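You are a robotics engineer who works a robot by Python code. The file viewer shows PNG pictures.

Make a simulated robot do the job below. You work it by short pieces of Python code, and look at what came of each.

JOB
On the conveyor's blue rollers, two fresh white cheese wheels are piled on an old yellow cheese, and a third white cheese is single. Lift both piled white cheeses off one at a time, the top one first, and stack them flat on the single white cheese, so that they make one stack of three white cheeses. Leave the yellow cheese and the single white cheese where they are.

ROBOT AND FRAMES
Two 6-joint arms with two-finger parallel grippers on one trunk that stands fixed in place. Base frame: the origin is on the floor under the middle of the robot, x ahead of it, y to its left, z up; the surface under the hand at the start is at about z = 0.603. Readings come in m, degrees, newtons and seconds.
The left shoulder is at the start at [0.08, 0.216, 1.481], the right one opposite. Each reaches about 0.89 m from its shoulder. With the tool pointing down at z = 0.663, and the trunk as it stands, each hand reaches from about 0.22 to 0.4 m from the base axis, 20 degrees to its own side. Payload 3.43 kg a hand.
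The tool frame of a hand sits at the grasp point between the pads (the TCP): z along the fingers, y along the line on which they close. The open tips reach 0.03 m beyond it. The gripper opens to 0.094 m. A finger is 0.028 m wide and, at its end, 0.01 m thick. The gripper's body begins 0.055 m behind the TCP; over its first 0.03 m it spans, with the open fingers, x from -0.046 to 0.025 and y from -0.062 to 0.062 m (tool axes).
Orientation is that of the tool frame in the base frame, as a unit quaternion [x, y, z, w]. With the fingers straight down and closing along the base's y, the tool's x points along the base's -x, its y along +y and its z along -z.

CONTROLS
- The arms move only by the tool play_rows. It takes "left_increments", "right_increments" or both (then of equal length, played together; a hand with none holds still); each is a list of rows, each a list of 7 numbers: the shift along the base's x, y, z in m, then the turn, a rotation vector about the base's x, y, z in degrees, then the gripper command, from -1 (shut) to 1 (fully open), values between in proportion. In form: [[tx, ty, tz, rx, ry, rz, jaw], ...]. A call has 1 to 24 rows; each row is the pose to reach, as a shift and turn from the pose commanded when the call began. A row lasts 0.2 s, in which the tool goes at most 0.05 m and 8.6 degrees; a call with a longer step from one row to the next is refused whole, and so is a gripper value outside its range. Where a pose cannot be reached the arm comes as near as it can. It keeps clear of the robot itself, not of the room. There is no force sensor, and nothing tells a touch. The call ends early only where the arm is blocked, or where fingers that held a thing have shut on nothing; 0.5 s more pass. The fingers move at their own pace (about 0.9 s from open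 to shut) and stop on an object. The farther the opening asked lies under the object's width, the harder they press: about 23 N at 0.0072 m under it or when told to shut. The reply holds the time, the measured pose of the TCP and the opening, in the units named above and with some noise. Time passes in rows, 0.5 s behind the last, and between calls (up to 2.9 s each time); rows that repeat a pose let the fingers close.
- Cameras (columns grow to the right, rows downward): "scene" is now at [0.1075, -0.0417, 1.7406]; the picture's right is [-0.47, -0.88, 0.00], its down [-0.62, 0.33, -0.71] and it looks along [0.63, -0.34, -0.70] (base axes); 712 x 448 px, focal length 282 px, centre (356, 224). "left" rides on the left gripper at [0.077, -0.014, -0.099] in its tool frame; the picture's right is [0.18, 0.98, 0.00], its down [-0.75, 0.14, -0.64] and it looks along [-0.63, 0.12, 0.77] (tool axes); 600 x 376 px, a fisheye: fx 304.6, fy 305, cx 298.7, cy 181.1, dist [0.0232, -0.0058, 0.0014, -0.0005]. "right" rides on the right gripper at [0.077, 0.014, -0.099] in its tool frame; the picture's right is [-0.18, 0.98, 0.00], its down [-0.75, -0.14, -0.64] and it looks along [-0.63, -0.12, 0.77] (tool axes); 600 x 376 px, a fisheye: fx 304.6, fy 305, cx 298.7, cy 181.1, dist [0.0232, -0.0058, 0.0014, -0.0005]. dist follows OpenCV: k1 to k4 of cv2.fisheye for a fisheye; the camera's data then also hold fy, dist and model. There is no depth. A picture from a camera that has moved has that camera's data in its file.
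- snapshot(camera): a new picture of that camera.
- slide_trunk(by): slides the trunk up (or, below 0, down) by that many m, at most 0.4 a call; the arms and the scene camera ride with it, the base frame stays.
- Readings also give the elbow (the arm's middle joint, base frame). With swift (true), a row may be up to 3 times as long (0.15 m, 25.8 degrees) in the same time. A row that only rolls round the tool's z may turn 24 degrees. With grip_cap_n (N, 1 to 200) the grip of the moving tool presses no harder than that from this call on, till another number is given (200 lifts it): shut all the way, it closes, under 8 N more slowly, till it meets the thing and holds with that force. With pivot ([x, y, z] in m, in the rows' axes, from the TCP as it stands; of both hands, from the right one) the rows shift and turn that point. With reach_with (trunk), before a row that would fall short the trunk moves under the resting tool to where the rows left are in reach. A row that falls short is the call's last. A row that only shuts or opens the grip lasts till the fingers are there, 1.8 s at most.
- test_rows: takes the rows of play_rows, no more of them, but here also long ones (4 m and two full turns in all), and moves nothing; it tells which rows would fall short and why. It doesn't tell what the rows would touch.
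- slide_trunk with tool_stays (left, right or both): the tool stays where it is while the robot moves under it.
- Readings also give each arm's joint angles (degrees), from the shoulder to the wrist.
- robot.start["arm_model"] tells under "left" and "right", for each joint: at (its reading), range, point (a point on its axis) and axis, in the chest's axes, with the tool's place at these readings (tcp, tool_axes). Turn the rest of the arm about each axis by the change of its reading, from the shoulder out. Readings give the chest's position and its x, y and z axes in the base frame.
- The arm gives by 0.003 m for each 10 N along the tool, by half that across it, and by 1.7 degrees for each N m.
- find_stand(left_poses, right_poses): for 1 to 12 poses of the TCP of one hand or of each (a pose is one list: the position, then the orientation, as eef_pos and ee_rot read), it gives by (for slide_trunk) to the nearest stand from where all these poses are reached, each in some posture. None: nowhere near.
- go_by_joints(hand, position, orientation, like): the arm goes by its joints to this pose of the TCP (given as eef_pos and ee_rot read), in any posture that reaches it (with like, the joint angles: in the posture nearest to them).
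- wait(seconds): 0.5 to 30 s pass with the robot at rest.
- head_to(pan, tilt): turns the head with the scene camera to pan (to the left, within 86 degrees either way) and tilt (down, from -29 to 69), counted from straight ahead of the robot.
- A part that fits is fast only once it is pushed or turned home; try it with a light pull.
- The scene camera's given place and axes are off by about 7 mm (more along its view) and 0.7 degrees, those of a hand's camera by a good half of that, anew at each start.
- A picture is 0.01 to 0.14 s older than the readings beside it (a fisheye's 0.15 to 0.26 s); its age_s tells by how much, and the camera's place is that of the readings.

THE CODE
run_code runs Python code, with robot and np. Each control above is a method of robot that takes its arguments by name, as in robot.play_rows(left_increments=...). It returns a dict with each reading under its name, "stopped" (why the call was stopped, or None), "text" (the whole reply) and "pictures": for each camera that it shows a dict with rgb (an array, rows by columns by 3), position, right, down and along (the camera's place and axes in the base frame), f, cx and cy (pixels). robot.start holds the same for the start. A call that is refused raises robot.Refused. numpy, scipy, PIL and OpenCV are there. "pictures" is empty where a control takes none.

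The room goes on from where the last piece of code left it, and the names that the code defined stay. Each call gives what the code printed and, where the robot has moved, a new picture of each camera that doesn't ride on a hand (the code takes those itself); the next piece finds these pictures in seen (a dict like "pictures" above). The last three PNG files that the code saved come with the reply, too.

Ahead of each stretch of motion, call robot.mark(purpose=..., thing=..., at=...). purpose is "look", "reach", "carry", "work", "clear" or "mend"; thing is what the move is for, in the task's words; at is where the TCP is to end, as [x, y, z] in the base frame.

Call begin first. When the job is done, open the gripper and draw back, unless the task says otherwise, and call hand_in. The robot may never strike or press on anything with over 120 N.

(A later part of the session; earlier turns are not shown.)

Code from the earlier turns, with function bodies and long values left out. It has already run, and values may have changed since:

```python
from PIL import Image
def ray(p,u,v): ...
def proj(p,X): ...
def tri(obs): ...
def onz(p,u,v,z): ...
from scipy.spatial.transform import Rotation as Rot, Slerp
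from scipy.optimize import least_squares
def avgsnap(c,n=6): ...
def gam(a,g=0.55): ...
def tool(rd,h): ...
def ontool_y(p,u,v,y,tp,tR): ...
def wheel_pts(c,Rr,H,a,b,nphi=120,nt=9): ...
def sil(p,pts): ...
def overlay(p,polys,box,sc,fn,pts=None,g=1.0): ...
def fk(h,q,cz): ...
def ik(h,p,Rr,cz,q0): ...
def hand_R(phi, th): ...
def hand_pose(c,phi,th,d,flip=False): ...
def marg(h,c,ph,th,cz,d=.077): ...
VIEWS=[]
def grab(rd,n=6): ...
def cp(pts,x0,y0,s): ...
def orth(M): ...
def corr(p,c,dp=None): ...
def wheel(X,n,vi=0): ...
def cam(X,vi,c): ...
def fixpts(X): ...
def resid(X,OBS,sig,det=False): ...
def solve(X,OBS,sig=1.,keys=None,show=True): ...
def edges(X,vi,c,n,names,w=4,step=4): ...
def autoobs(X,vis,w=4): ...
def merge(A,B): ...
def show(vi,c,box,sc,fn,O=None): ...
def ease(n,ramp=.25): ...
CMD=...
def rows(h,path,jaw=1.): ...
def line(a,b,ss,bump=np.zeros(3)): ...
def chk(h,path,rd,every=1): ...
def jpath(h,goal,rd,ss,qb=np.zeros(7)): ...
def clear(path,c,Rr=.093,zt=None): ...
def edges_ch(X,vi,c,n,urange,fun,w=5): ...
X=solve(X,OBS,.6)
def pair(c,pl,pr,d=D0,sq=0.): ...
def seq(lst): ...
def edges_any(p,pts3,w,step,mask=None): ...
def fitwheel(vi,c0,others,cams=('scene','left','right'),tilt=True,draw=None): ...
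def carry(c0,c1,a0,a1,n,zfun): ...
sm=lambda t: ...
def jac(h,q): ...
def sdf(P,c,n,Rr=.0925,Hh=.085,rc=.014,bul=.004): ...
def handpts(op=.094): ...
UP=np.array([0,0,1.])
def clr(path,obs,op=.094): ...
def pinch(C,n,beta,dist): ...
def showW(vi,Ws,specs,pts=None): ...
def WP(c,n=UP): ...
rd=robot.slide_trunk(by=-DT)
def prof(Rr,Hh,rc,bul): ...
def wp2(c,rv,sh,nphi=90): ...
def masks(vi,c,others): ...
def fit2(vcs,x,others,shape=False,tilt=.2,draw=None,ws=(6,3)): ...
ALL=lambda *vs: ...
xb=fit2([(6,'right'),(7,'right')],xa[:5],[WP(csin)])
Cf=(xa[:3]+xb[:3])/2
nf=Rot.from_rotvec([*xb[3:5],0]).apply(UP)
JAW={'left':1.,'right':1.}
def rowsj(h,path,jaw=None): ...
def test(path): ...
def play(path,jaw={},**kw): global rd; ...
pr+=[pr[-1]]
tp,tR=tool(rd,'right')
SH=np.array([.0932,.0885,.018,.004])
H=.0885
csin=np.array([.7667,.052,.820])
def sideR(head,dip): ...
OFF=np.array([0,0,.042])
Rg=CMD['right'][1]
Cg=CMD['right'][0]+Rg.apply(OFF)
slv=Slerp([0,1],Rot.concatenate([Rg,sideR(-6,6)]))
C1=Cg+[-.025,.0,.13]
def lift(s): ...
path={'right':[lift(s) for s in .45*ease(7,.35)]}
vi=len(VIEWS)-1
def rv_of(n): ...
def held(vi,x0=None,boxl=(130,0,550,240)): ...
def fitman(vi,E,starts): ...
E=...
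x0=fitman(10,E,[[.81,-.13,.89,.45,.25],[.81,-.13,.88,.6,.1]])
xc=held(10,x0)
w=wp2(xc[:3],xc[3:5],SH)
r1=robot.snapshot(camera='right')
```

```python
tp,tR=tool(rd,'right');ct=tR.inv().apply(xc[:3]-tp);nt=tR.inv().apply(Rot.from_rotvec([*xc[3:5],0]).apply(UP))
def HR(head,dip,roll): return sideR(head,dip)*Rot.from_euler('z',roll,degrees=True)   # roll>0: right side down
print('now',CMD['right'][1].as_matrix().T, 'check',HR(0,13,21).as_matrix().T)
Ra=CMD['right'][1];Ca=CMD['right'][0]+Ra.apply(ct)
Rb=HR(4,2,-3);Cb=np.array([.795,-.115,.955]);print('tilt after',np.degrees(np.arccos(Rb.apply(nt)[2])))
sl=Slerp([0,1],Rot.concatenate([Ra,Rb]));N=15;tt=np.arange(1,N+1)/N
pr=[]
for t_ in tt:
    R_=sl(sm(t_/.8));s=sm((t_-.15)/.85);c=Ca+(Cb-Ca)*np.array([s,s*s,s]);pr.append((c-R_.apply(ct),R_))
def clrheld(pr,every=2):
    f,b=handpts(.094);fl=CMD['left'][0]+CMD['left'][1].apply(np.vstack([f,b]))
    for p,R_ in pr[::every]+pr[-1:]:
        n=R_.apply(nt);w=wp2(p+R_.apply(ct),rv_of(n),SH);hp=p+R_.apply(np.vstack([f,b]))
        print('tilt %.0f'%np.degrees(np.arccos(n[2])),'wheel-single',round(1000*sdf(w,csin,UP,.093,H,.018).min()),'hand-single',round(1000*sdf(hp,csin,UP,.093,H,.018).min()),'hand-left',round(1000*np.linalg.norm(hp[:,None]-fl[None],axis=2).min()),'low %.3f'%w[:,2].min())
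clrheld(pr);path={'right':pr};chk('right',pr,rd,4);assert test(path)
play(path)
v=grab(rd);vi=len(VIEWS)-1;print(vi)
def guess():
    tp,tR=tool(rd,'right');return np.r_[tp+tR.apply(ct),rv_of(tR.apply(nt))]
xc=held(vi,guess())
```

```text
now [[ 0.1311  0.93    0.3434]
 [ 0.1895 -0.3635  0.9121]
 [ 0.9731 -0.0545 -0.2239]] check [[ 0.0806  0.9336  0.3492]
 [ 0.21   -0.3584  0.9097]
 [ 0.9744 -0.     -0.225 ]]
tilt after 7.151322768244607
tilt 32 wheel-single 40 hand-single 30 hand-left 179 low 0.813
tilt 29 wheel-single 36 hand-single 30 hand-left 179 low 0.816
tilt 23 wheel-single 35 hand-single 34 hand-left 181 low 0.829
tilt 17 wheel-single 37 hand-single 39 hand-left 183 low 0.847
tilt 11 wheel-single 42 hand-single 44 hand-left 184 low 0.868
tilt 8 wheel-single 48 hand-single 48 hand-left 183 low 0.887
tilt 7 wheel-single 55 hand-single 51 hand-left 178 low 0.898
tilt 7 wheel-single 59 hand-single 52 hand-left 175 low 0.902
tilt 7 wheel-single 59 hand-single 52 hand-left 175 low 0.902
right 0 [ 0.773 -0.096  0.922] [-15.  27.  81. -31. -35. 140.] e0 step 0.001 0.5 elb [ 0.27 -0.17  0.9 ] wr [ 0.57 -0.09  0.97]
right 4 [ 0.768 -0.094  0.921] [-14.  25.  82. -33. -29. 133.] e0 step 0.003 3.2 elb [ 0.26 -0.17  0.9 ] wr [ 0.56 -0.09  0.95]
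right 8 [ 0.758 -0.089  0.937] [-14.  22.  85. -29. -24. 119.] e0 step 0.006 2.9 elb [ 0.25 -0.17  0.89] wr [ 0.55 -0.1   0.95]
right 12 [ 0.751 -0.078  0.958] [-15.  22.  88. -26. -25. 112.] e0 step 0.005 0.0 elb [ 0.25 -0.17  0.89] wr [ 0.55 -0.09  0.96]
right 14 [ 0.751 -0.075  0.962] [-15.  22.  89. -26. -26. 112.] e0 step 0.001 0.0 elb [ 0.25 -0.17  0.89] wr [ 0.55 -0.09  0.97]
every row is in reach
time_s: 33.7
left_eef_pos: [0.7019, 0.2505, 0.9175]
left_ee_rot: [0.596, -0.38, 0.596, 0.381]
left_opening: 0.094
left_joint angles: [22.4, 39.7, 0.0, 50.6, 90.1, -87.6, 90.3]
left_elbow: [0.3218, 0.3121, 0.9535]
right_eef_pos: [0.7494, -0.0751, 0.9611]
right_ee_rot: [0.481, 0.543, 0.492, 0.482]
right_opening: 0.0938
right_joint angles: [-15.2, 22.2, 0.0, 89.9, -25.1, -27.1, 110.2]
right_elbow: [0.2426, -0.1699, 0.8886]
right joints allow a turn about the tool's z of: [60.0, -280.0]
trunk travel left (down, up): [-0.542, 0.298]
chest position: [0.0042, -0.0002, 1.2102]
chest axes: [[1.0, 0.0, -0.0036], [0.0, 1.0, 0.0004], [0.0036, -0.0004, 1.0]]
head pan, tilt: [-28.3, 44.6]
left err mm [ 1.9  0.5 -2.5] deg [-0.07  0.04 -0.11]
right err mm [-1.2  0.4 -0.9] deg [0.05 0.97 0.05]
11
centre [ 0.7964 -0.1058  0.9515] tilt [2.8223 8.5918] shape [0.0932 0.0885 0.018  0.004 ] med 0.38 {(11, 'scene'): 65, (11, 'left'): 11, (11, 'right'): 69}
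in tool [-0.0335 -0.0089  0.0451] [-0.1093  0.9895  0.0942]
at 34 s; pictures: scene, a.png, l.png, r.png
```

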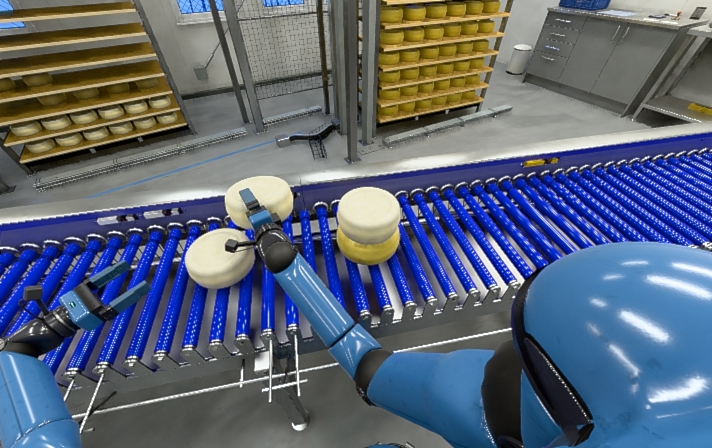

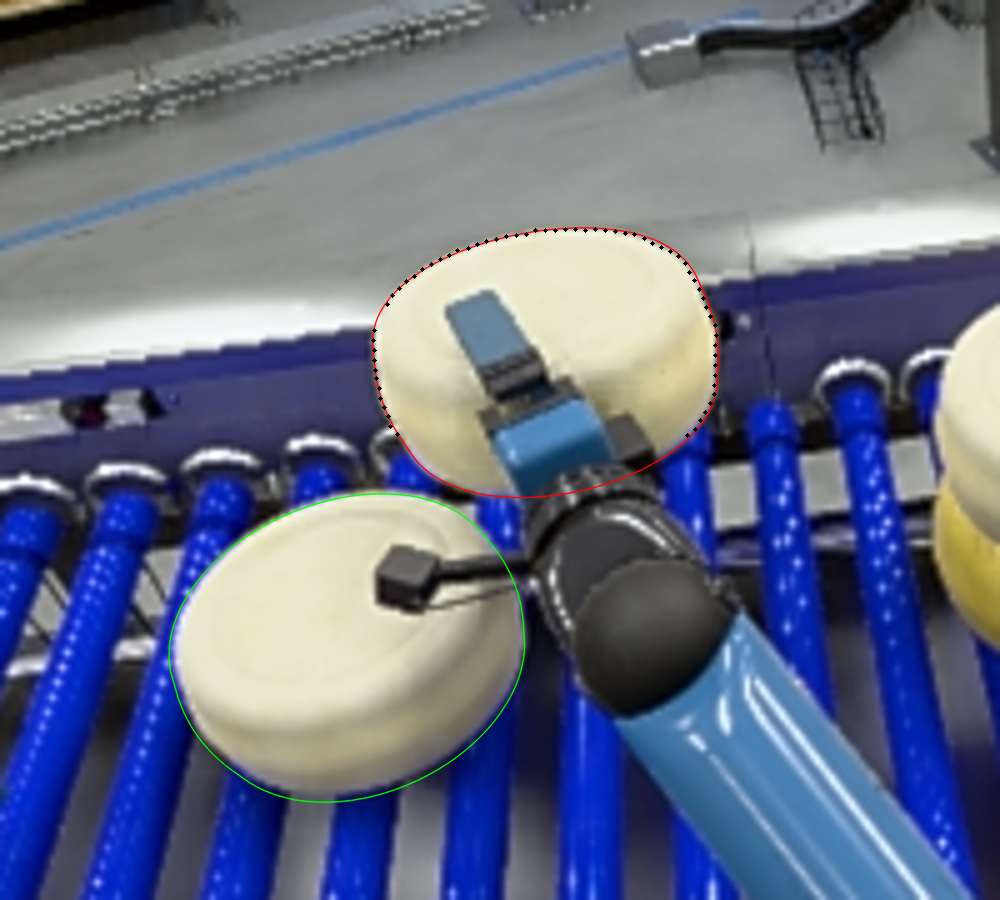

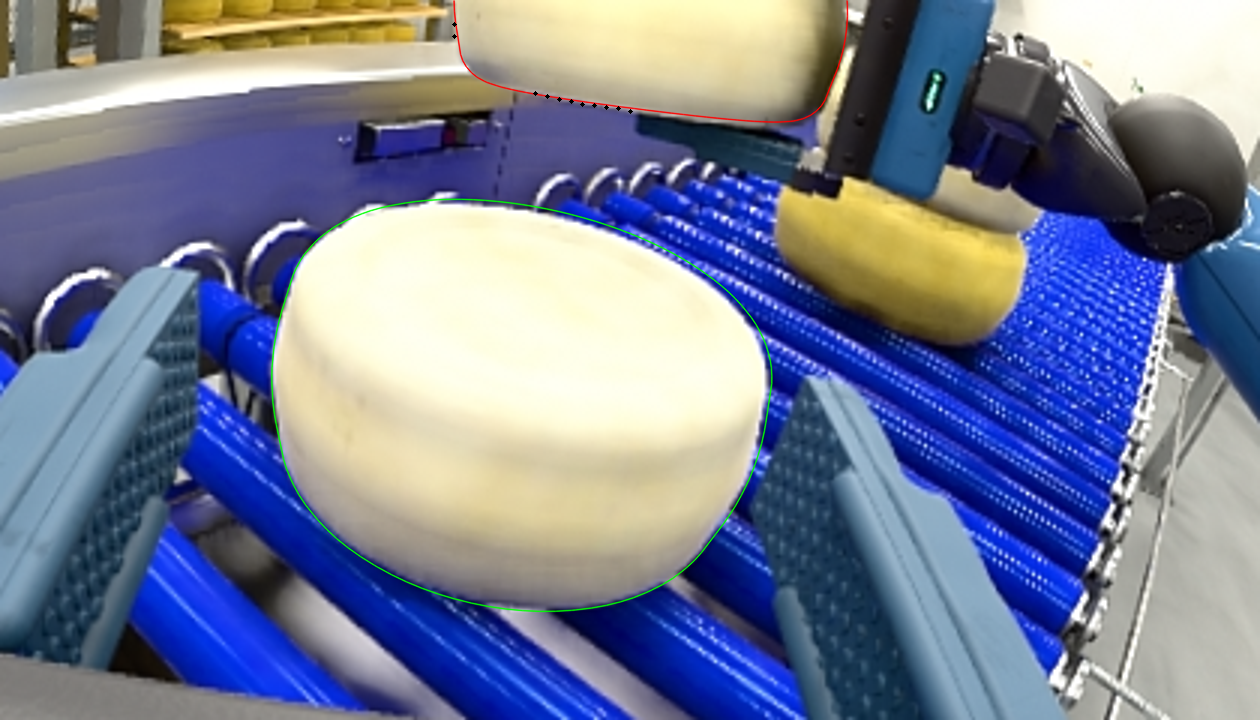

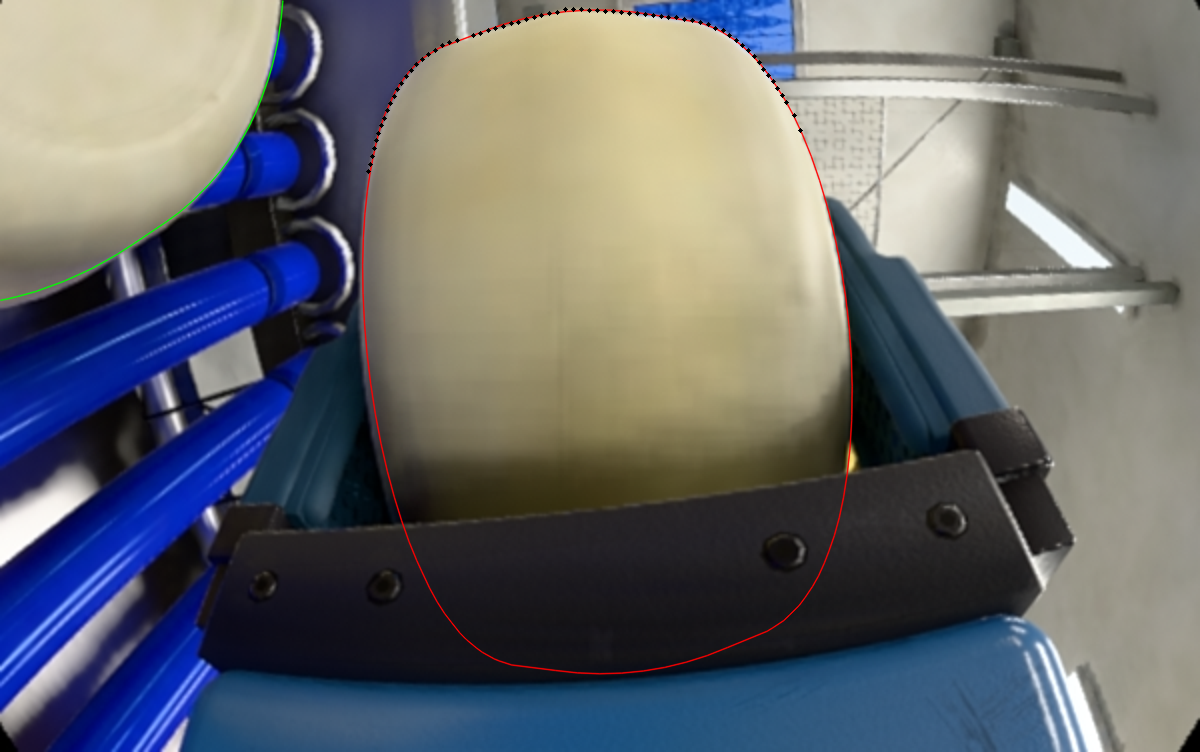

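```python
tp,tR=tool(rd,'right');ct=tR.inv().apply(xc[:3]-tp);nt=tR.inv().apply(Rot.from_rotvec([*xc[3:5],0]).apply(UP))
Ra=CMD['right'][1];cc_=Ra.inv().apply(xc[:3]-CMD['right'][0]);nc_=Ra.inv().apply(Rot.from_rotvec([*xc[3:5],0]).apply(UP))
ZT=.864;HD=38
Rb=HR(HD,2,4);n=Rb.apply(nc_);w=wp2(np.zeros(3),rv_of(n),SH,360);lo=w[w[:,2].argmin()];dn=np.r_[n[:2]/np.linalg.norm(n[:2]),0]
print('tilt',np.degrees(np.arccos(n[2])),'down az',np.degrees(np.arctan2(dn[1],dn[0])),lo)
Cb=np.r_[csin[:2],ZT+.012]+.067*dn-lo;Ca=xc[:3].copy();print(Cb)
N=20;pr=[]
for t_ in np.arange(1,N+1)/N:
    s=sm(t_);b=np.sin(np.pi*t_)**2
    R_=HR(4+(HD-4)*s,2-4*b,-3+7*sm((t_-.5)/.5));c=Ca+(Cb-Ca)*s+[0,0,.014*b+.004*np.sin(np.pi*s**2)];pr.append((c-R_.apply(cc_),R_))
clrheld(pr);path={'right':pr};chk('right',pr,rd,2);assert test(path)
```

```text
tilt 13.356789033705383 down az -13.109738730483862 [ 0.0607 -0.014  -0.06  ]
[0.7713 0.0508 0.936 ]
tilt 8 wheel-single 50 hand-single 52 hand-left 175 low 0.900
tilt 7 wheel-single 50 hand-single 49 hand-left 171 low 0.902
tilt 6 wheel-single 51 hand-single 45 hand-left 165 low 0.906
tilt 5 wheel-single 52 hand-single 42 hand-left 158 low 0.910
tilt 5 wheel-single 53 hand-single 41 hand-left 152 low 0.913
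tilt 5 wheel-single 50 hand-single 40 hand-left 147 low 0.911
tilt 6 wheel-single 43 hand-single 38 hand-left 144 low 0.905
tilt 9 wheel-single 33 hand-single 33 hand-left 142 low 0.896
tilt 11 wheel-single 22 hand-single 27 hand-left 140 low 0.886
tilt 12 wheel-single 15 hand-single 24 hand-left 137 low 0.879
tilt 13 wheel-single 14 hand-single 23 hand-left 136 low 0.878
right 0 [ 0.75  -0.075  0.962] [-15.  22.  89. -26. -25. 111.] e0 step 0.001 0.3 elb [ 0.25 -0.17  0.89] wr [ 0.55 -0.09  0.97]
right 2 [ 0.748 -0.068  0.963] [-15.  22.  89. -23. -24. 108.] e0 step 0.005 1.2 elb [ 0.25 -0.17  0.89] wr [ 0.54 -0.09  0.97]
right 4 [ 0.744 -0.055  0.965] [-15.  22.  89. -17. -22. 102.] e0 step 0.007 1.9 elb [ 0.24 -0.17  0.89] wr [ 0.54 -0.09  0.97]
right 6 [ 0.739 -0.04   0.967] [-16.  21.  89.  -6. -20.  92.] e0 step 0.009 2.3 elb [ 0.24 -0.17  0.89] wr [ 0.54 -0.09  0.96]
right 8 [ 0.733 -0.021  0.968] [-16.  21.  89.   9. -19.  79.] e0 step 0.010 2.5 elb [ 0.24 -0.17  0.89] wr [ 0.54 -0.09  0.96]
right 10 [ 0.728 -0.003  0.967] [-16.  21.  89.  23. -20.  65.] e0 step 0.010 2.6 elb [ 0.24 -0.17  0.89] wr [ 0.54 -0.08  0.96]
right 12 [0.724 0.015 0.964] [-16.  22.  88.  35. -22.  56.] e0 step 0.009 2.6 elb [ 0.24 -0.17  0.89] wr [ 0.54 -0.08  0.96]
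right 14 [0.721 0.03  0.96 ] [-16.  23.  86.  42. -25.  51.] e0 step 0.008 2.4 elb [ 0.25 -0.17  0.89] wr [ 0.55 -0.08  0.96]
right 16 [0.718 0.042 0.954] [-16.  23.  85.  47. -28.  49.] e0 step 0.006 1.8 elb [ 0.25 -0.17  0.89] wr [ 0.55 -0.08  0.96]
right 18 [0.717 0.048 0.951] [-16.  24.  84.  49. -29.  48.] e0 step 0.003 0.9 elb [ 0.25 -0.16  0.89] wr [ 0.56 -0.08  0.96]
right 19 [0.717 0.049 0.95 ] [-16.  24.  84.  49. -29.  48.] e0 step 0.001 0.3 elb [ 0.25 -0.16  0.89] wr [ 0.56 -0.08  0.96]
every row is in reach
at 34 s; pictures: scene
```

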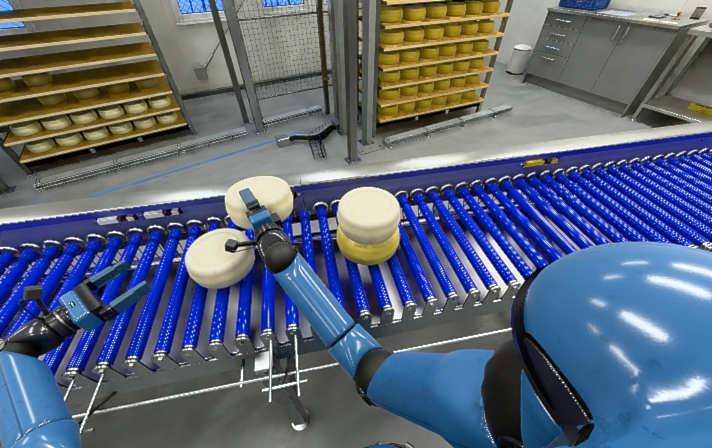

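```python
robot.mark(purpose='carry',thing='top white cheese',at=[.717,.049,.938])
play(path)
v=grab(rd);vi=len(VIEWS)-1;print(vi)
xc=held(vi,guess())
def report(xc):
    w=wp2(xc[:3],xc[3:5],SH,360);lo=w[w[:,2].argmin()];n=Rot.from_rotvec([*xc[3:5],0]).apply(UP)
    print('low',lo,'r',np.linalg.norm(lo[:2]-csin[:2]),'tilt',np.degrees(np.arccos(n[2])),'az',np.degrees(np.arctan2(n[1],n[0])),'flat centre offset',lo[:2]-(.071+.018*np.arccos(n[2]))*n[:2]/np.linalg.norm(n[:2])-csin[:2]);return lo,n
lo,n=report(xc)
```

```text
time_s: 38.3
left_eef_pos: [0.7018, 0.2509, 0.9175]
left_ee_rot: [0.596, -0.379, 0.596, 0.382]
left_opening: 0.094
left_joint angles: [22.4, 39.7, 0.0, 50.6, 90.1, -87.6, 90.3]
left_elbow: [0.3218, 0.3121, 0.9535]
right_eef_pos: [0.7169, 0.048, 0.9481]
right_ee_rot: [0.339, 0.638, 0.631, 0.281]
right_opening: 0.0938
right_joint angles: [-16.3, 23.7, 0.0, 84.8, 47.9, -29.9, 49.0]
right_elbow: [0.2531, -0.1648, 0.8917]
right joints allow a turn about the tool's z of: [120.0, -220.0]
trunk travel left (down, up): [-0.542, 0.298]
chest position: [0.005, 0.0004, 1.2098]
chest axes: [[1.0, 0.0, -0.0035], [0.0, 1.0, -0.0003], [0.0035, 0.0003, 1.0]]
head pan, tilt: [-28.3, 44.6]
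left err mm [ 1.8  0.9 -2.5] deg [-0.21  0.13 -0.11]
right err mm [-0.4 -1.3 -2.4] deg [-0.37  0.44  0.01]
12
centre [0.7695 0.0483 0.9358] tilt [ 4.5496 11.0579] shape [0.0932 0.0885 0.018  0.004 ] med 0.23 {(12, 'scene'): 61, (12, 'left'): 9, (12, 'right'): 51}
in tool [-0.0328 -0.0082  0.0422] [-0.1115  0.992   0.0584]
low [0.8286 0.0245 0.8773] r 0.06773913403514994 tilt 11.957290655144408 az -22.363707219181105 flat centre offset [-0.0072  0.001 ]
at 38 s; pictures: scene, a.png, l.png, r.png
```

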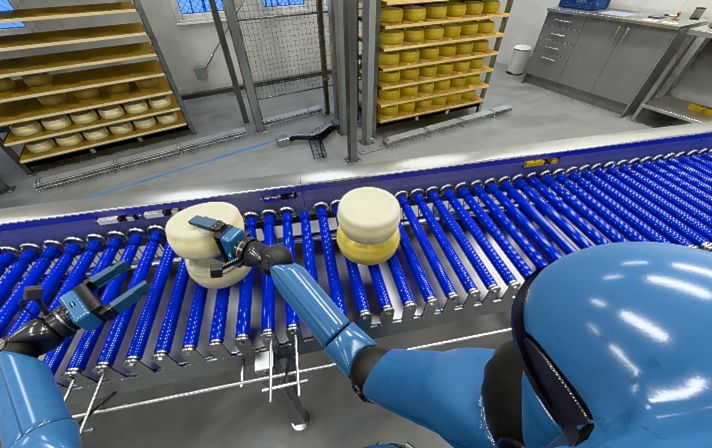

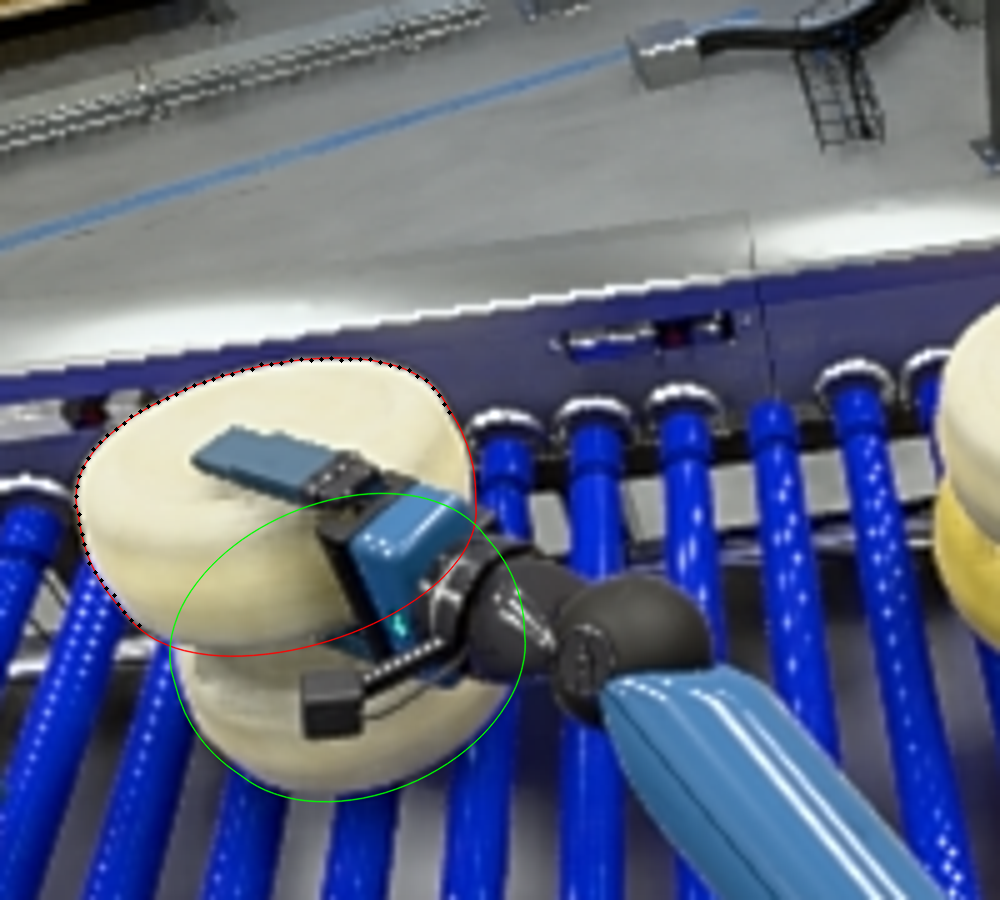

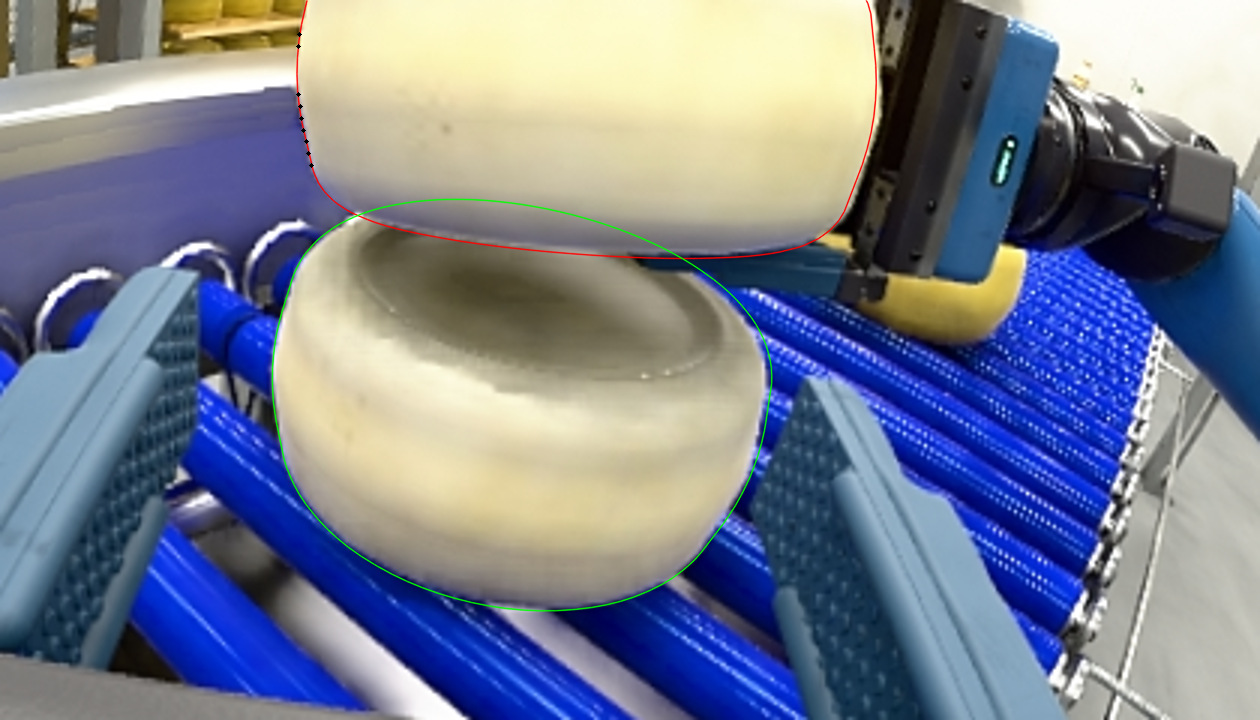

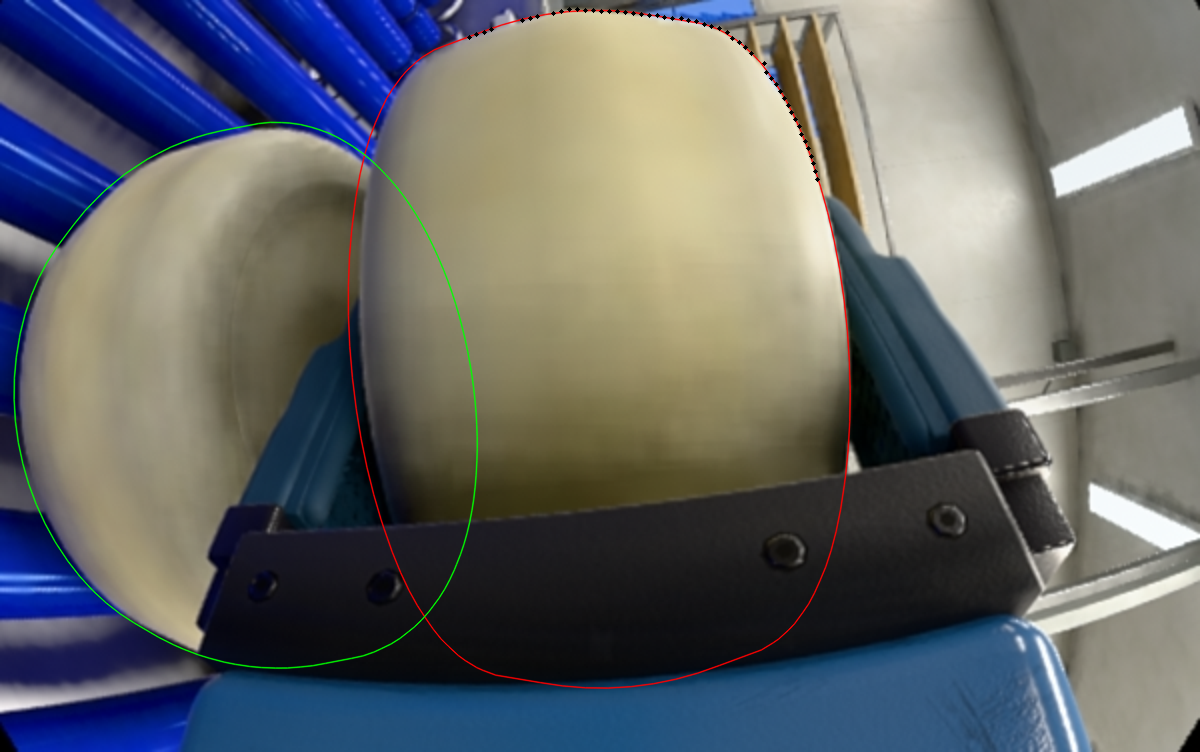

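```python
mz=np.radians(166);m_=np.array([np.cos(mz),np.sin(mz),0]);kax=np.cross(UP,-m_)
COR=np.array([-.013,-.047,.028]);Rh=CMD['right'][1];K0=CMD['right'][0]+Rh.apply(COR);print(K0,(K0-csin)@m_,(K0-csin)@kax)
def atcorner(K,ang):
    R_=Rot.from_rotvec(kax*np.radians(ang))*Rh;return (K-R_.apply(COR),R_)
pr=[atcorner(K0-[0,0,.009*sm(t_/.5)],13*sm((t_-.2)/.8)) for t_ in np.arange(1,12)/11]
path={'right':pr};assert test(path)
play(path,{'right':[-1]*6+[1]*5})
v=grab(rd);vi=len(VIEWS)-1;print(vi)
def lean(tau,off=np.zeros(2)):
    t=np.radians(tau);R_=Rot.from_rotvec(kax*t);cc=np.r_[csin[:2]+off,ZT+.018]-m_*(.071+.018*t)
    return np.r_[cc+R_.apply(m_*.071+UP*(H/2-.018)),(kax*t)[:2]]
xc=held(vi,lean(15,np.array([-.007,0])));lo,n=report(xc)
```

```text
[0.744  0.0579 0.9017] 0.023457699870144327 0.000225889841977454
every row is in reach
time_s: 40.9
left_eef_pos: [0.7006, 0.2511, 0.9188]
left_ee_rot: [0.596, -0.379, 0.596, 0.381]
left_opening: 0.094
left_joint angles: [22.4, 39.7, 0.0, 50.6, 90.1, -87.6, 90.3]
left_elbow: [0.3218, 0.3121, 0.9535]
right_eef_pos: [0.7266, 0.0474, 0.9466]
right_ee_rot: [0.41, 0.647, 0.61, 0.204]
right_opening: 0.0938
right_joint angles: [-15.5, 26.9, 0.0, 84.0, 39.4, -38.5, 66.9]
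right_elbow: [0.2709, -0.1666, 0.905]
right joints allow a turn about the tool's z of: [100.0, -240.0]
trunk travel left (down, up): [-0.542, 0.298]
chest position: [0.0015, 0.0, 1.2105]
chest axes: [[1.0, 0.0, -0.0019], [0.0, 1.0, -0.0001], [0.0019, 0.0001, 1.0]]
head pan, tilt: [-28.3, 44.6]
left err mm [ 0.6  1.1 -1.2] deg [-0.14  0.09 -0.04]
right err mm [-1.9  0.9  1. ] deg [-0.4  -0.29  0.15]
13
centre [0.7746 0.0524 0.928 ] tilt [ 1.0879 18.7335] shape [0.0932 0.0885 0.018  0.004 ] med 0.24 {(13, 'scene'): 55, (13, 'left'): 13, (13, 'right'): 34}
in tool [-0.0284 -0.0046  0.043 ] [0.0225 0.9973 0.07  ]
low [0.8342 0.0494 0.8623] r 0.06755112942825699 tilt 18.765066372477875 az -3.3236373960779138 flat centre offset [-0.0093  0.0018]
at 41 s; pictures: scene, a.png, l.png, r.png
```

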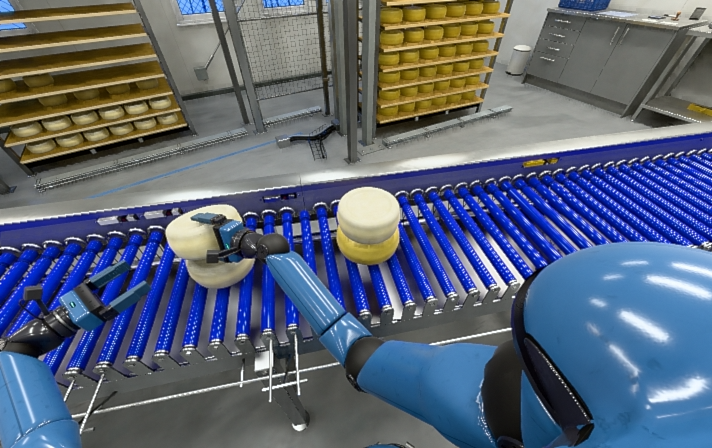

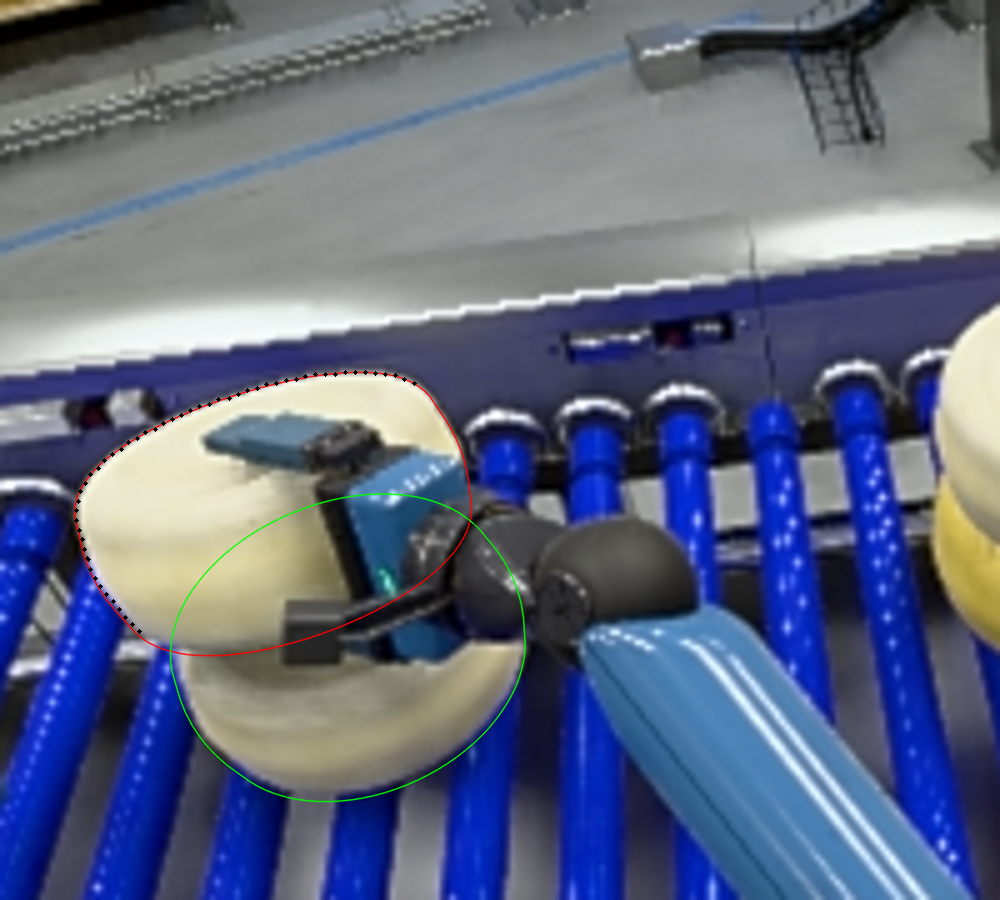

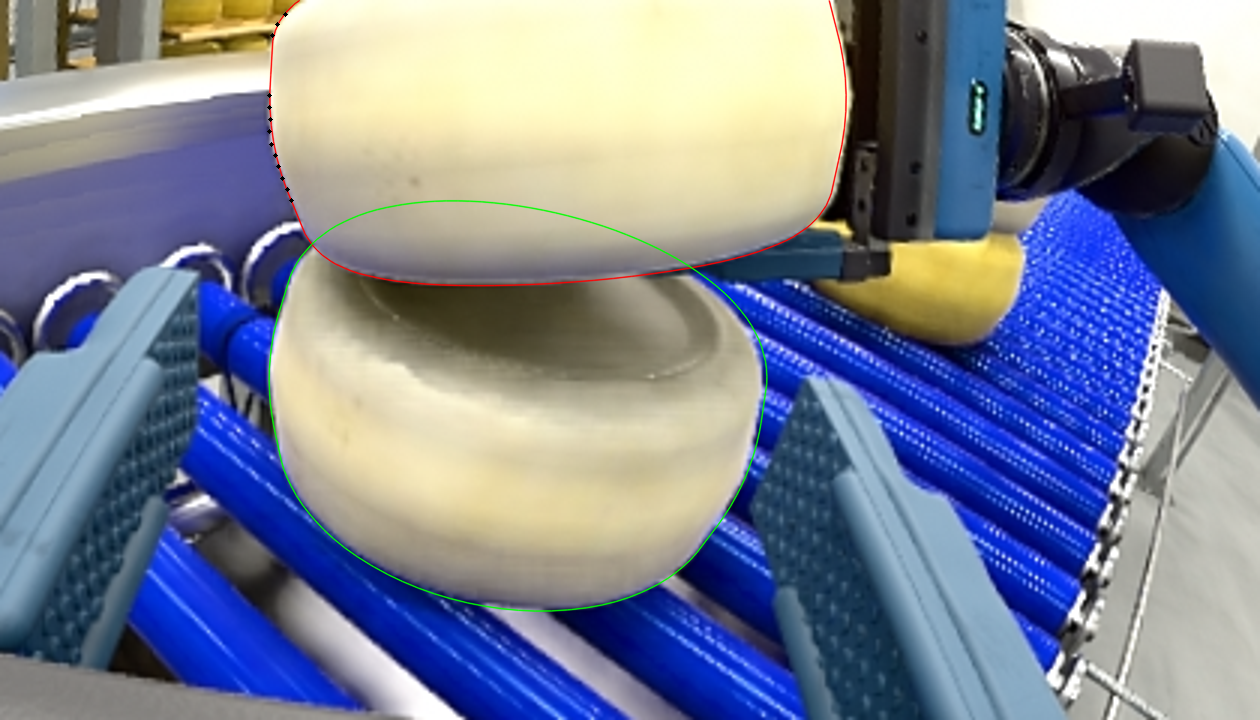

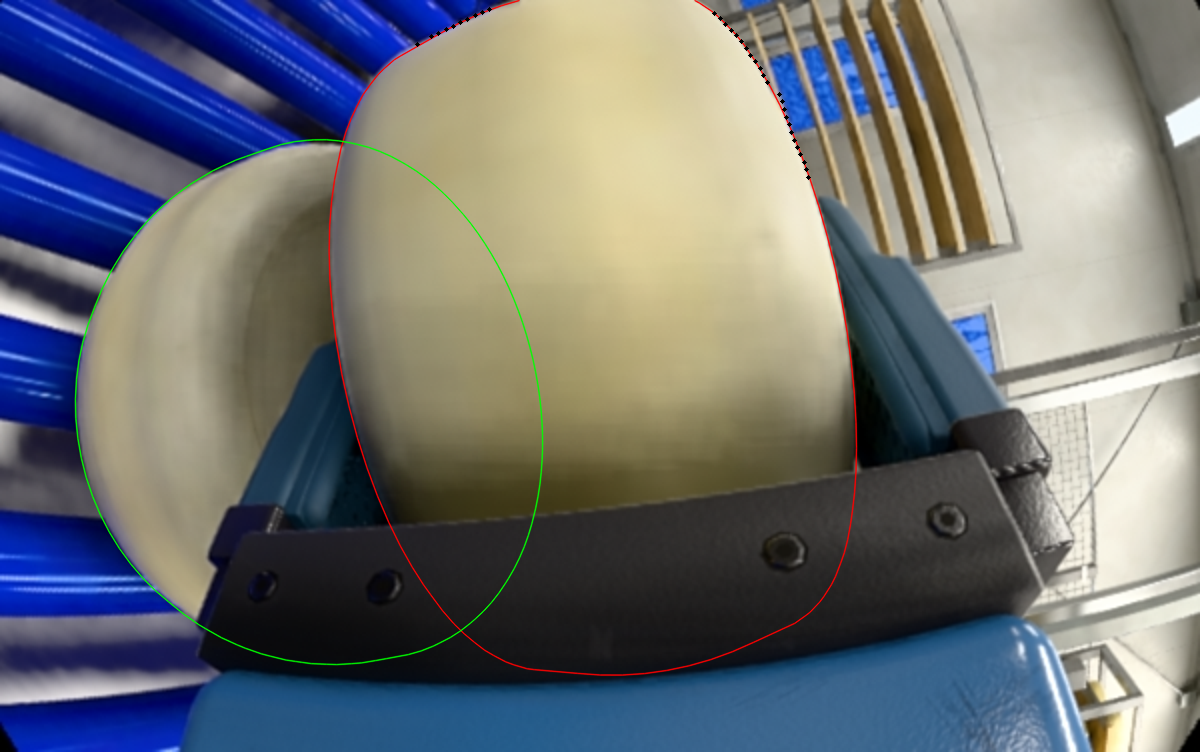

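```python
K1=K0-[0,0,.009]
K2=K1+m_*.040-[0,0,.006]
pr=[atcorner(K1+(K2-K1)*np.array([s,s,s*s]),13-3*s*s) for s in ease(9,.3)]
path={'right':pr};assert test(path)
play(path)
v=grab(rd);vi=len(VIEWS)-1;print(vi)
xc=held(vi,lean(11,np.array([-.008,0])));lo,n=report(xc)
Kc=tool(rd,'right')[0]+tool(rd,'right')[1].apply(COR);bc=xc[:3]-n*H/2;print('corner',Kc,'along',(Kc-bc)@m_,'side',(Kc-bc)@kax,'gap',(Kc-bc)@n)
```

```text
every row is in reach
time_s: 43.1
left_eef_pos: [0.701, 0.25, 0.9195]
left_ee_rot: [0.595, -0.381, 0.595, 0.382]
left_opening: 0.094
left_joint angles: [22.4, 39.7, 0.0, 50.6, 90.1, -87.6, 90.3]
left_elbow: [0.3218, 0.3121, 0.9535]
right_eef_pos: [0.6845, 0.0561, 0.9411]
right_ee_rot: [0.396, 0.644, 0.616, 0.22]
right_opening: 0.0938
right_joint angles: [-18.0, 20.4, 0.0, 92.2, 35.8, -36.9, 68.8]
right_elbow: [0.2334, -0.1646, 0.8828]
right joints allow a turn about the tool's z of: [100.0, -240.0]
trunk travel left (down, up): [-0.542, 0.298]
chest position: [0.0017, -0.0004, 1.2116]
chest axes: [[1.0, 0.0001, -0.0012], [-0.0001, 1.0, -0.0002], [0.0012, 0.0002, 1.0]]
head pan, tilt: [-28.3, 44.6]
left err mm [ 1.   0.  -0.5] deg [-0.07  0.04 -0.33]
right err mm [-2.5 -0.8  2.2] deg [-0.1   0.11  0.06]
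14
centre [0.7592 0.0562 0.9209] tilt [ 1.322  13.2746] shape [0.0932 0.0885 0.018  0.004 ] med 0.32 {(14, 'scene'): 62, (14, 'left'): 19, (14, 'right'): 27}
in tool [-0.0481 -0.0017  0.0606] [0.0459 0.9987 0.0231]
low [0.8212 0.0496 0.861 ] r 0.05456471847825106 tilt 13.340301650833421 az -5.687411178796233 flat centre offset [-0.0203  0.005 ]
corner [0.7025 0.0667 0.8889] along 0.04748975411445412 side -0.001991432172797629 gap -0.0001410896400389845
at 43 s; pictures: scene, a.png, l.png, r.png
```

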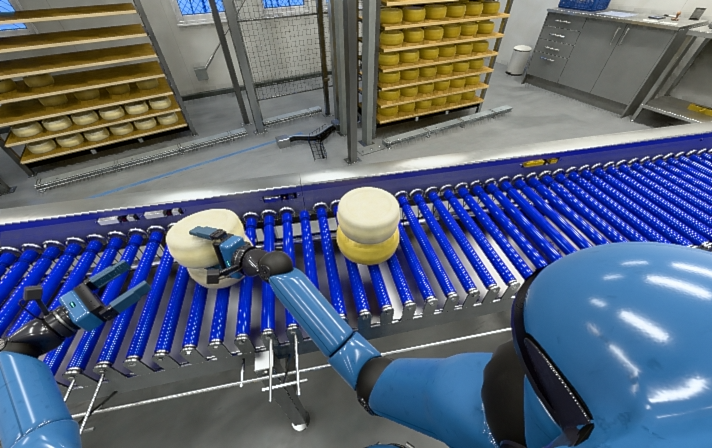

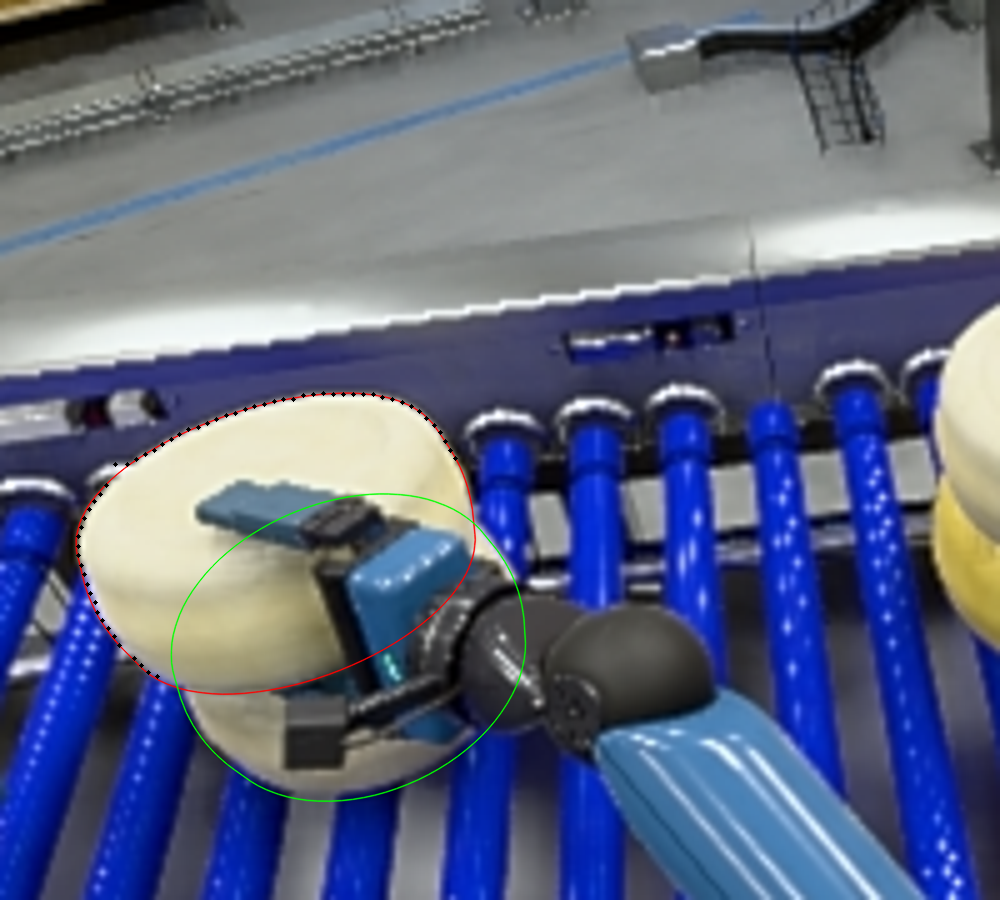

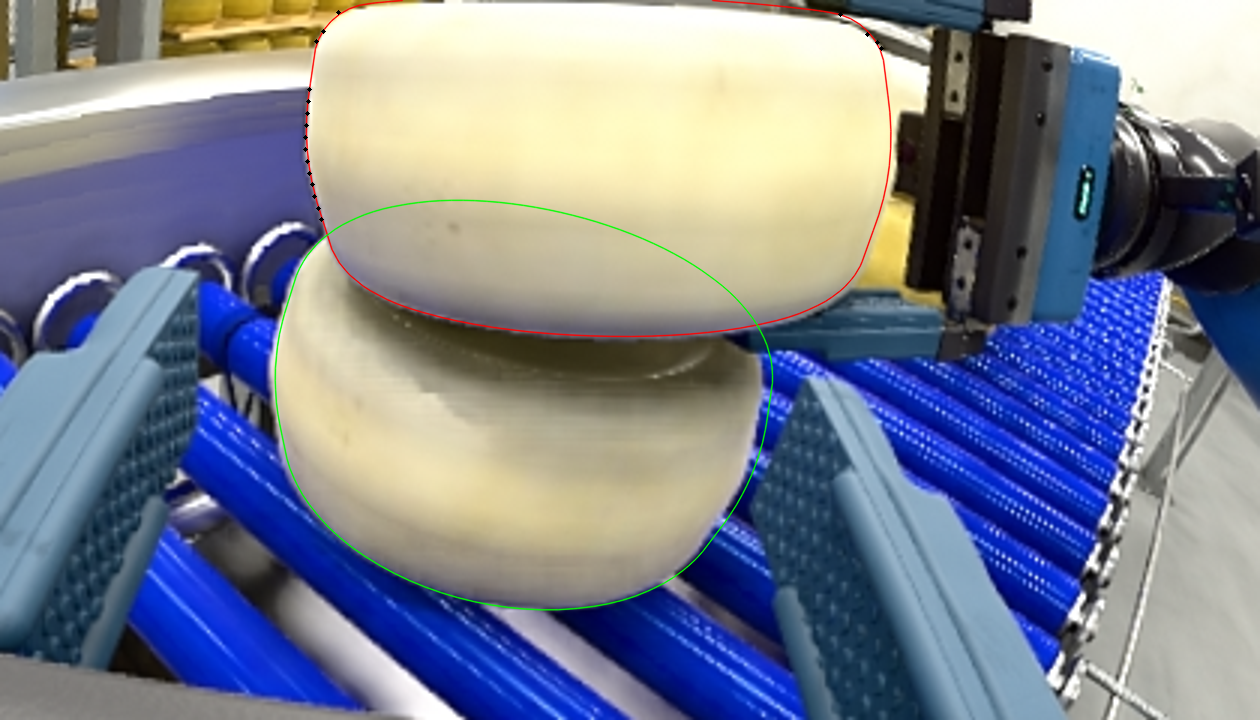

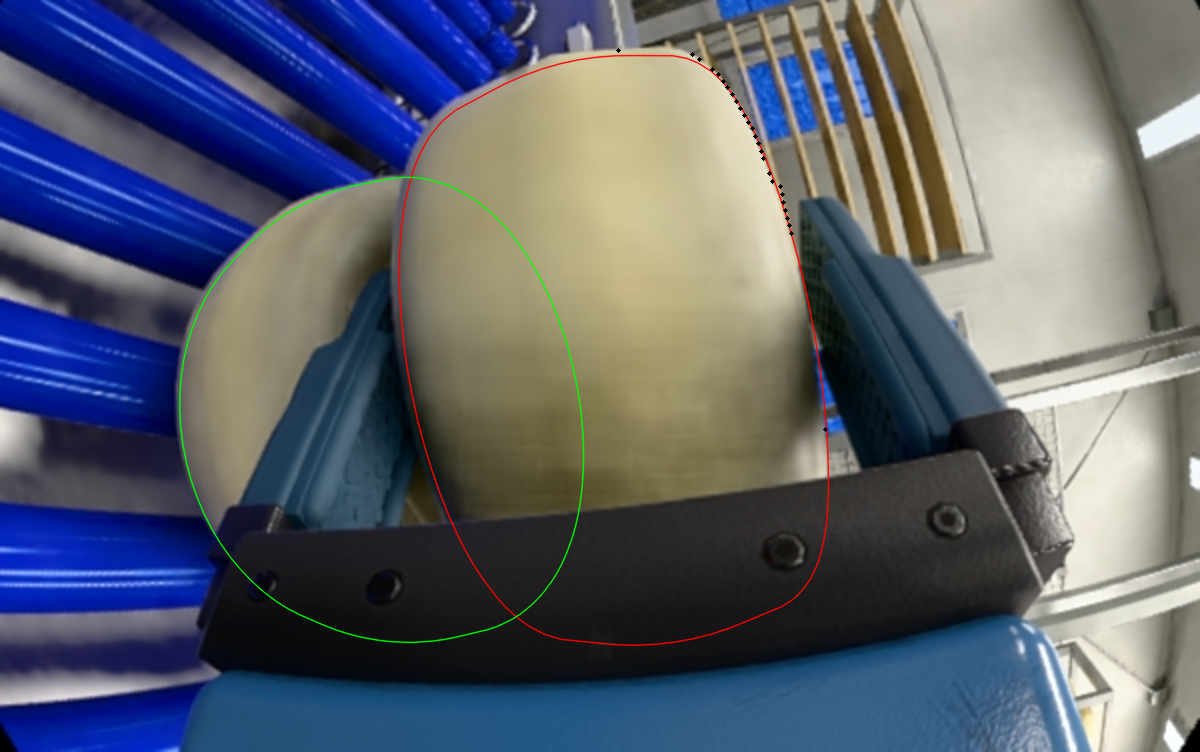

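```python
K3=K2-m_*.017;K4=K3+m_*.024+[0,0,.005]
pr=[atcorner(K2+(K3-K2)*s,10+6.5*s) for s in ease(5,.4)]+[atcorner(K3+(K4-K3)*s,16.5+2*s) for s in ease(6,.35)]
path={'right':pr};assert test(path)
play(path)
v=grab(rd);vi=len(VIEWS)-1;print(vi)
xc=held(vi,lean(12,np.array([-.006,0])));lo,n=report(xc)
Kc=tool(rd,'right')[0]+tool(rd,'right')[1].apply(COR);bc=xc[:3]-n*H/2;print('corner',Kc,'along',(Kc-bc)@m_,'side',(Kc-bc)@kax,'gap',(Kc-bc)@n)
```

```text
every row is in reach
time_s: 45.5
left_eef_pos: [0.7014, 0.2495, 0.9197]
left_ee_rot: [0.596, -0.379, 0.596, 0.381]
left_opening: 0.094
left_joint angles: [22.4, 39.7, 0.0, 50.7, 90.1, -87.5, 90.4]
left_elbow: [0.3218, 0.3121, 0.9535]
right_eef_pos: [0.6853, 0.0567, 0.9482]
right_ee_rot: [0.444, 0.648, 0.596, 0.168]
right_opening: 0.0938
right_joint angles: [-17.7, 22.5, 0.0, 93.6, 31.0, -45.1, 80.2]
right_elbow: [0.2436, -0.1633, 0.8921]
right joints allow a turn about the tool's z of: [90.0, -250.0]
trunk travel left (down, up): [-0.542, 0.298]
chest position: [0.002, -0.0005, 1.2116]
chest axes: [[1.0, 0.0001, -0.0014], [-0.0001, 1.0, -0.0001], [0.0014, 0.0001, 1.0]]
head pan, tilt: [-28.3, 44.6]
left err mm [ 1.4 -0.5 -0.3] deg [-0.14  0.09 -0.04]
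right err mm [-2.6  0.   2.7] deg [-0.35  0.1  -0.1 ]
15
centre [0.7673 0.0507 0.9229] tilt [ 4.9473 12.257 ] shape [0.0932 0.0885 0.018  0.004 ] med 0.35 {(15, 'scene'): 58, (15, 'left'): 19, (15, 'right'): 56}
in tool [-0.0576  0.0081  0.0634] [ 0.1203  0.9852 -0.1223]
low [0.8252 0.0273 0.8631] r 0.0634971190693649 tilt 13.217769455399006 az -21.98058743408706 flat centre offset [-0.0112  0.0035]
corner [0.6957 0.069  0.8943] along 0.06385817362662824 side -0.0010219911896289348 gap -0.0002941980918600909
at 46 s; pictures: scene, a.png, l.png, r.png
```

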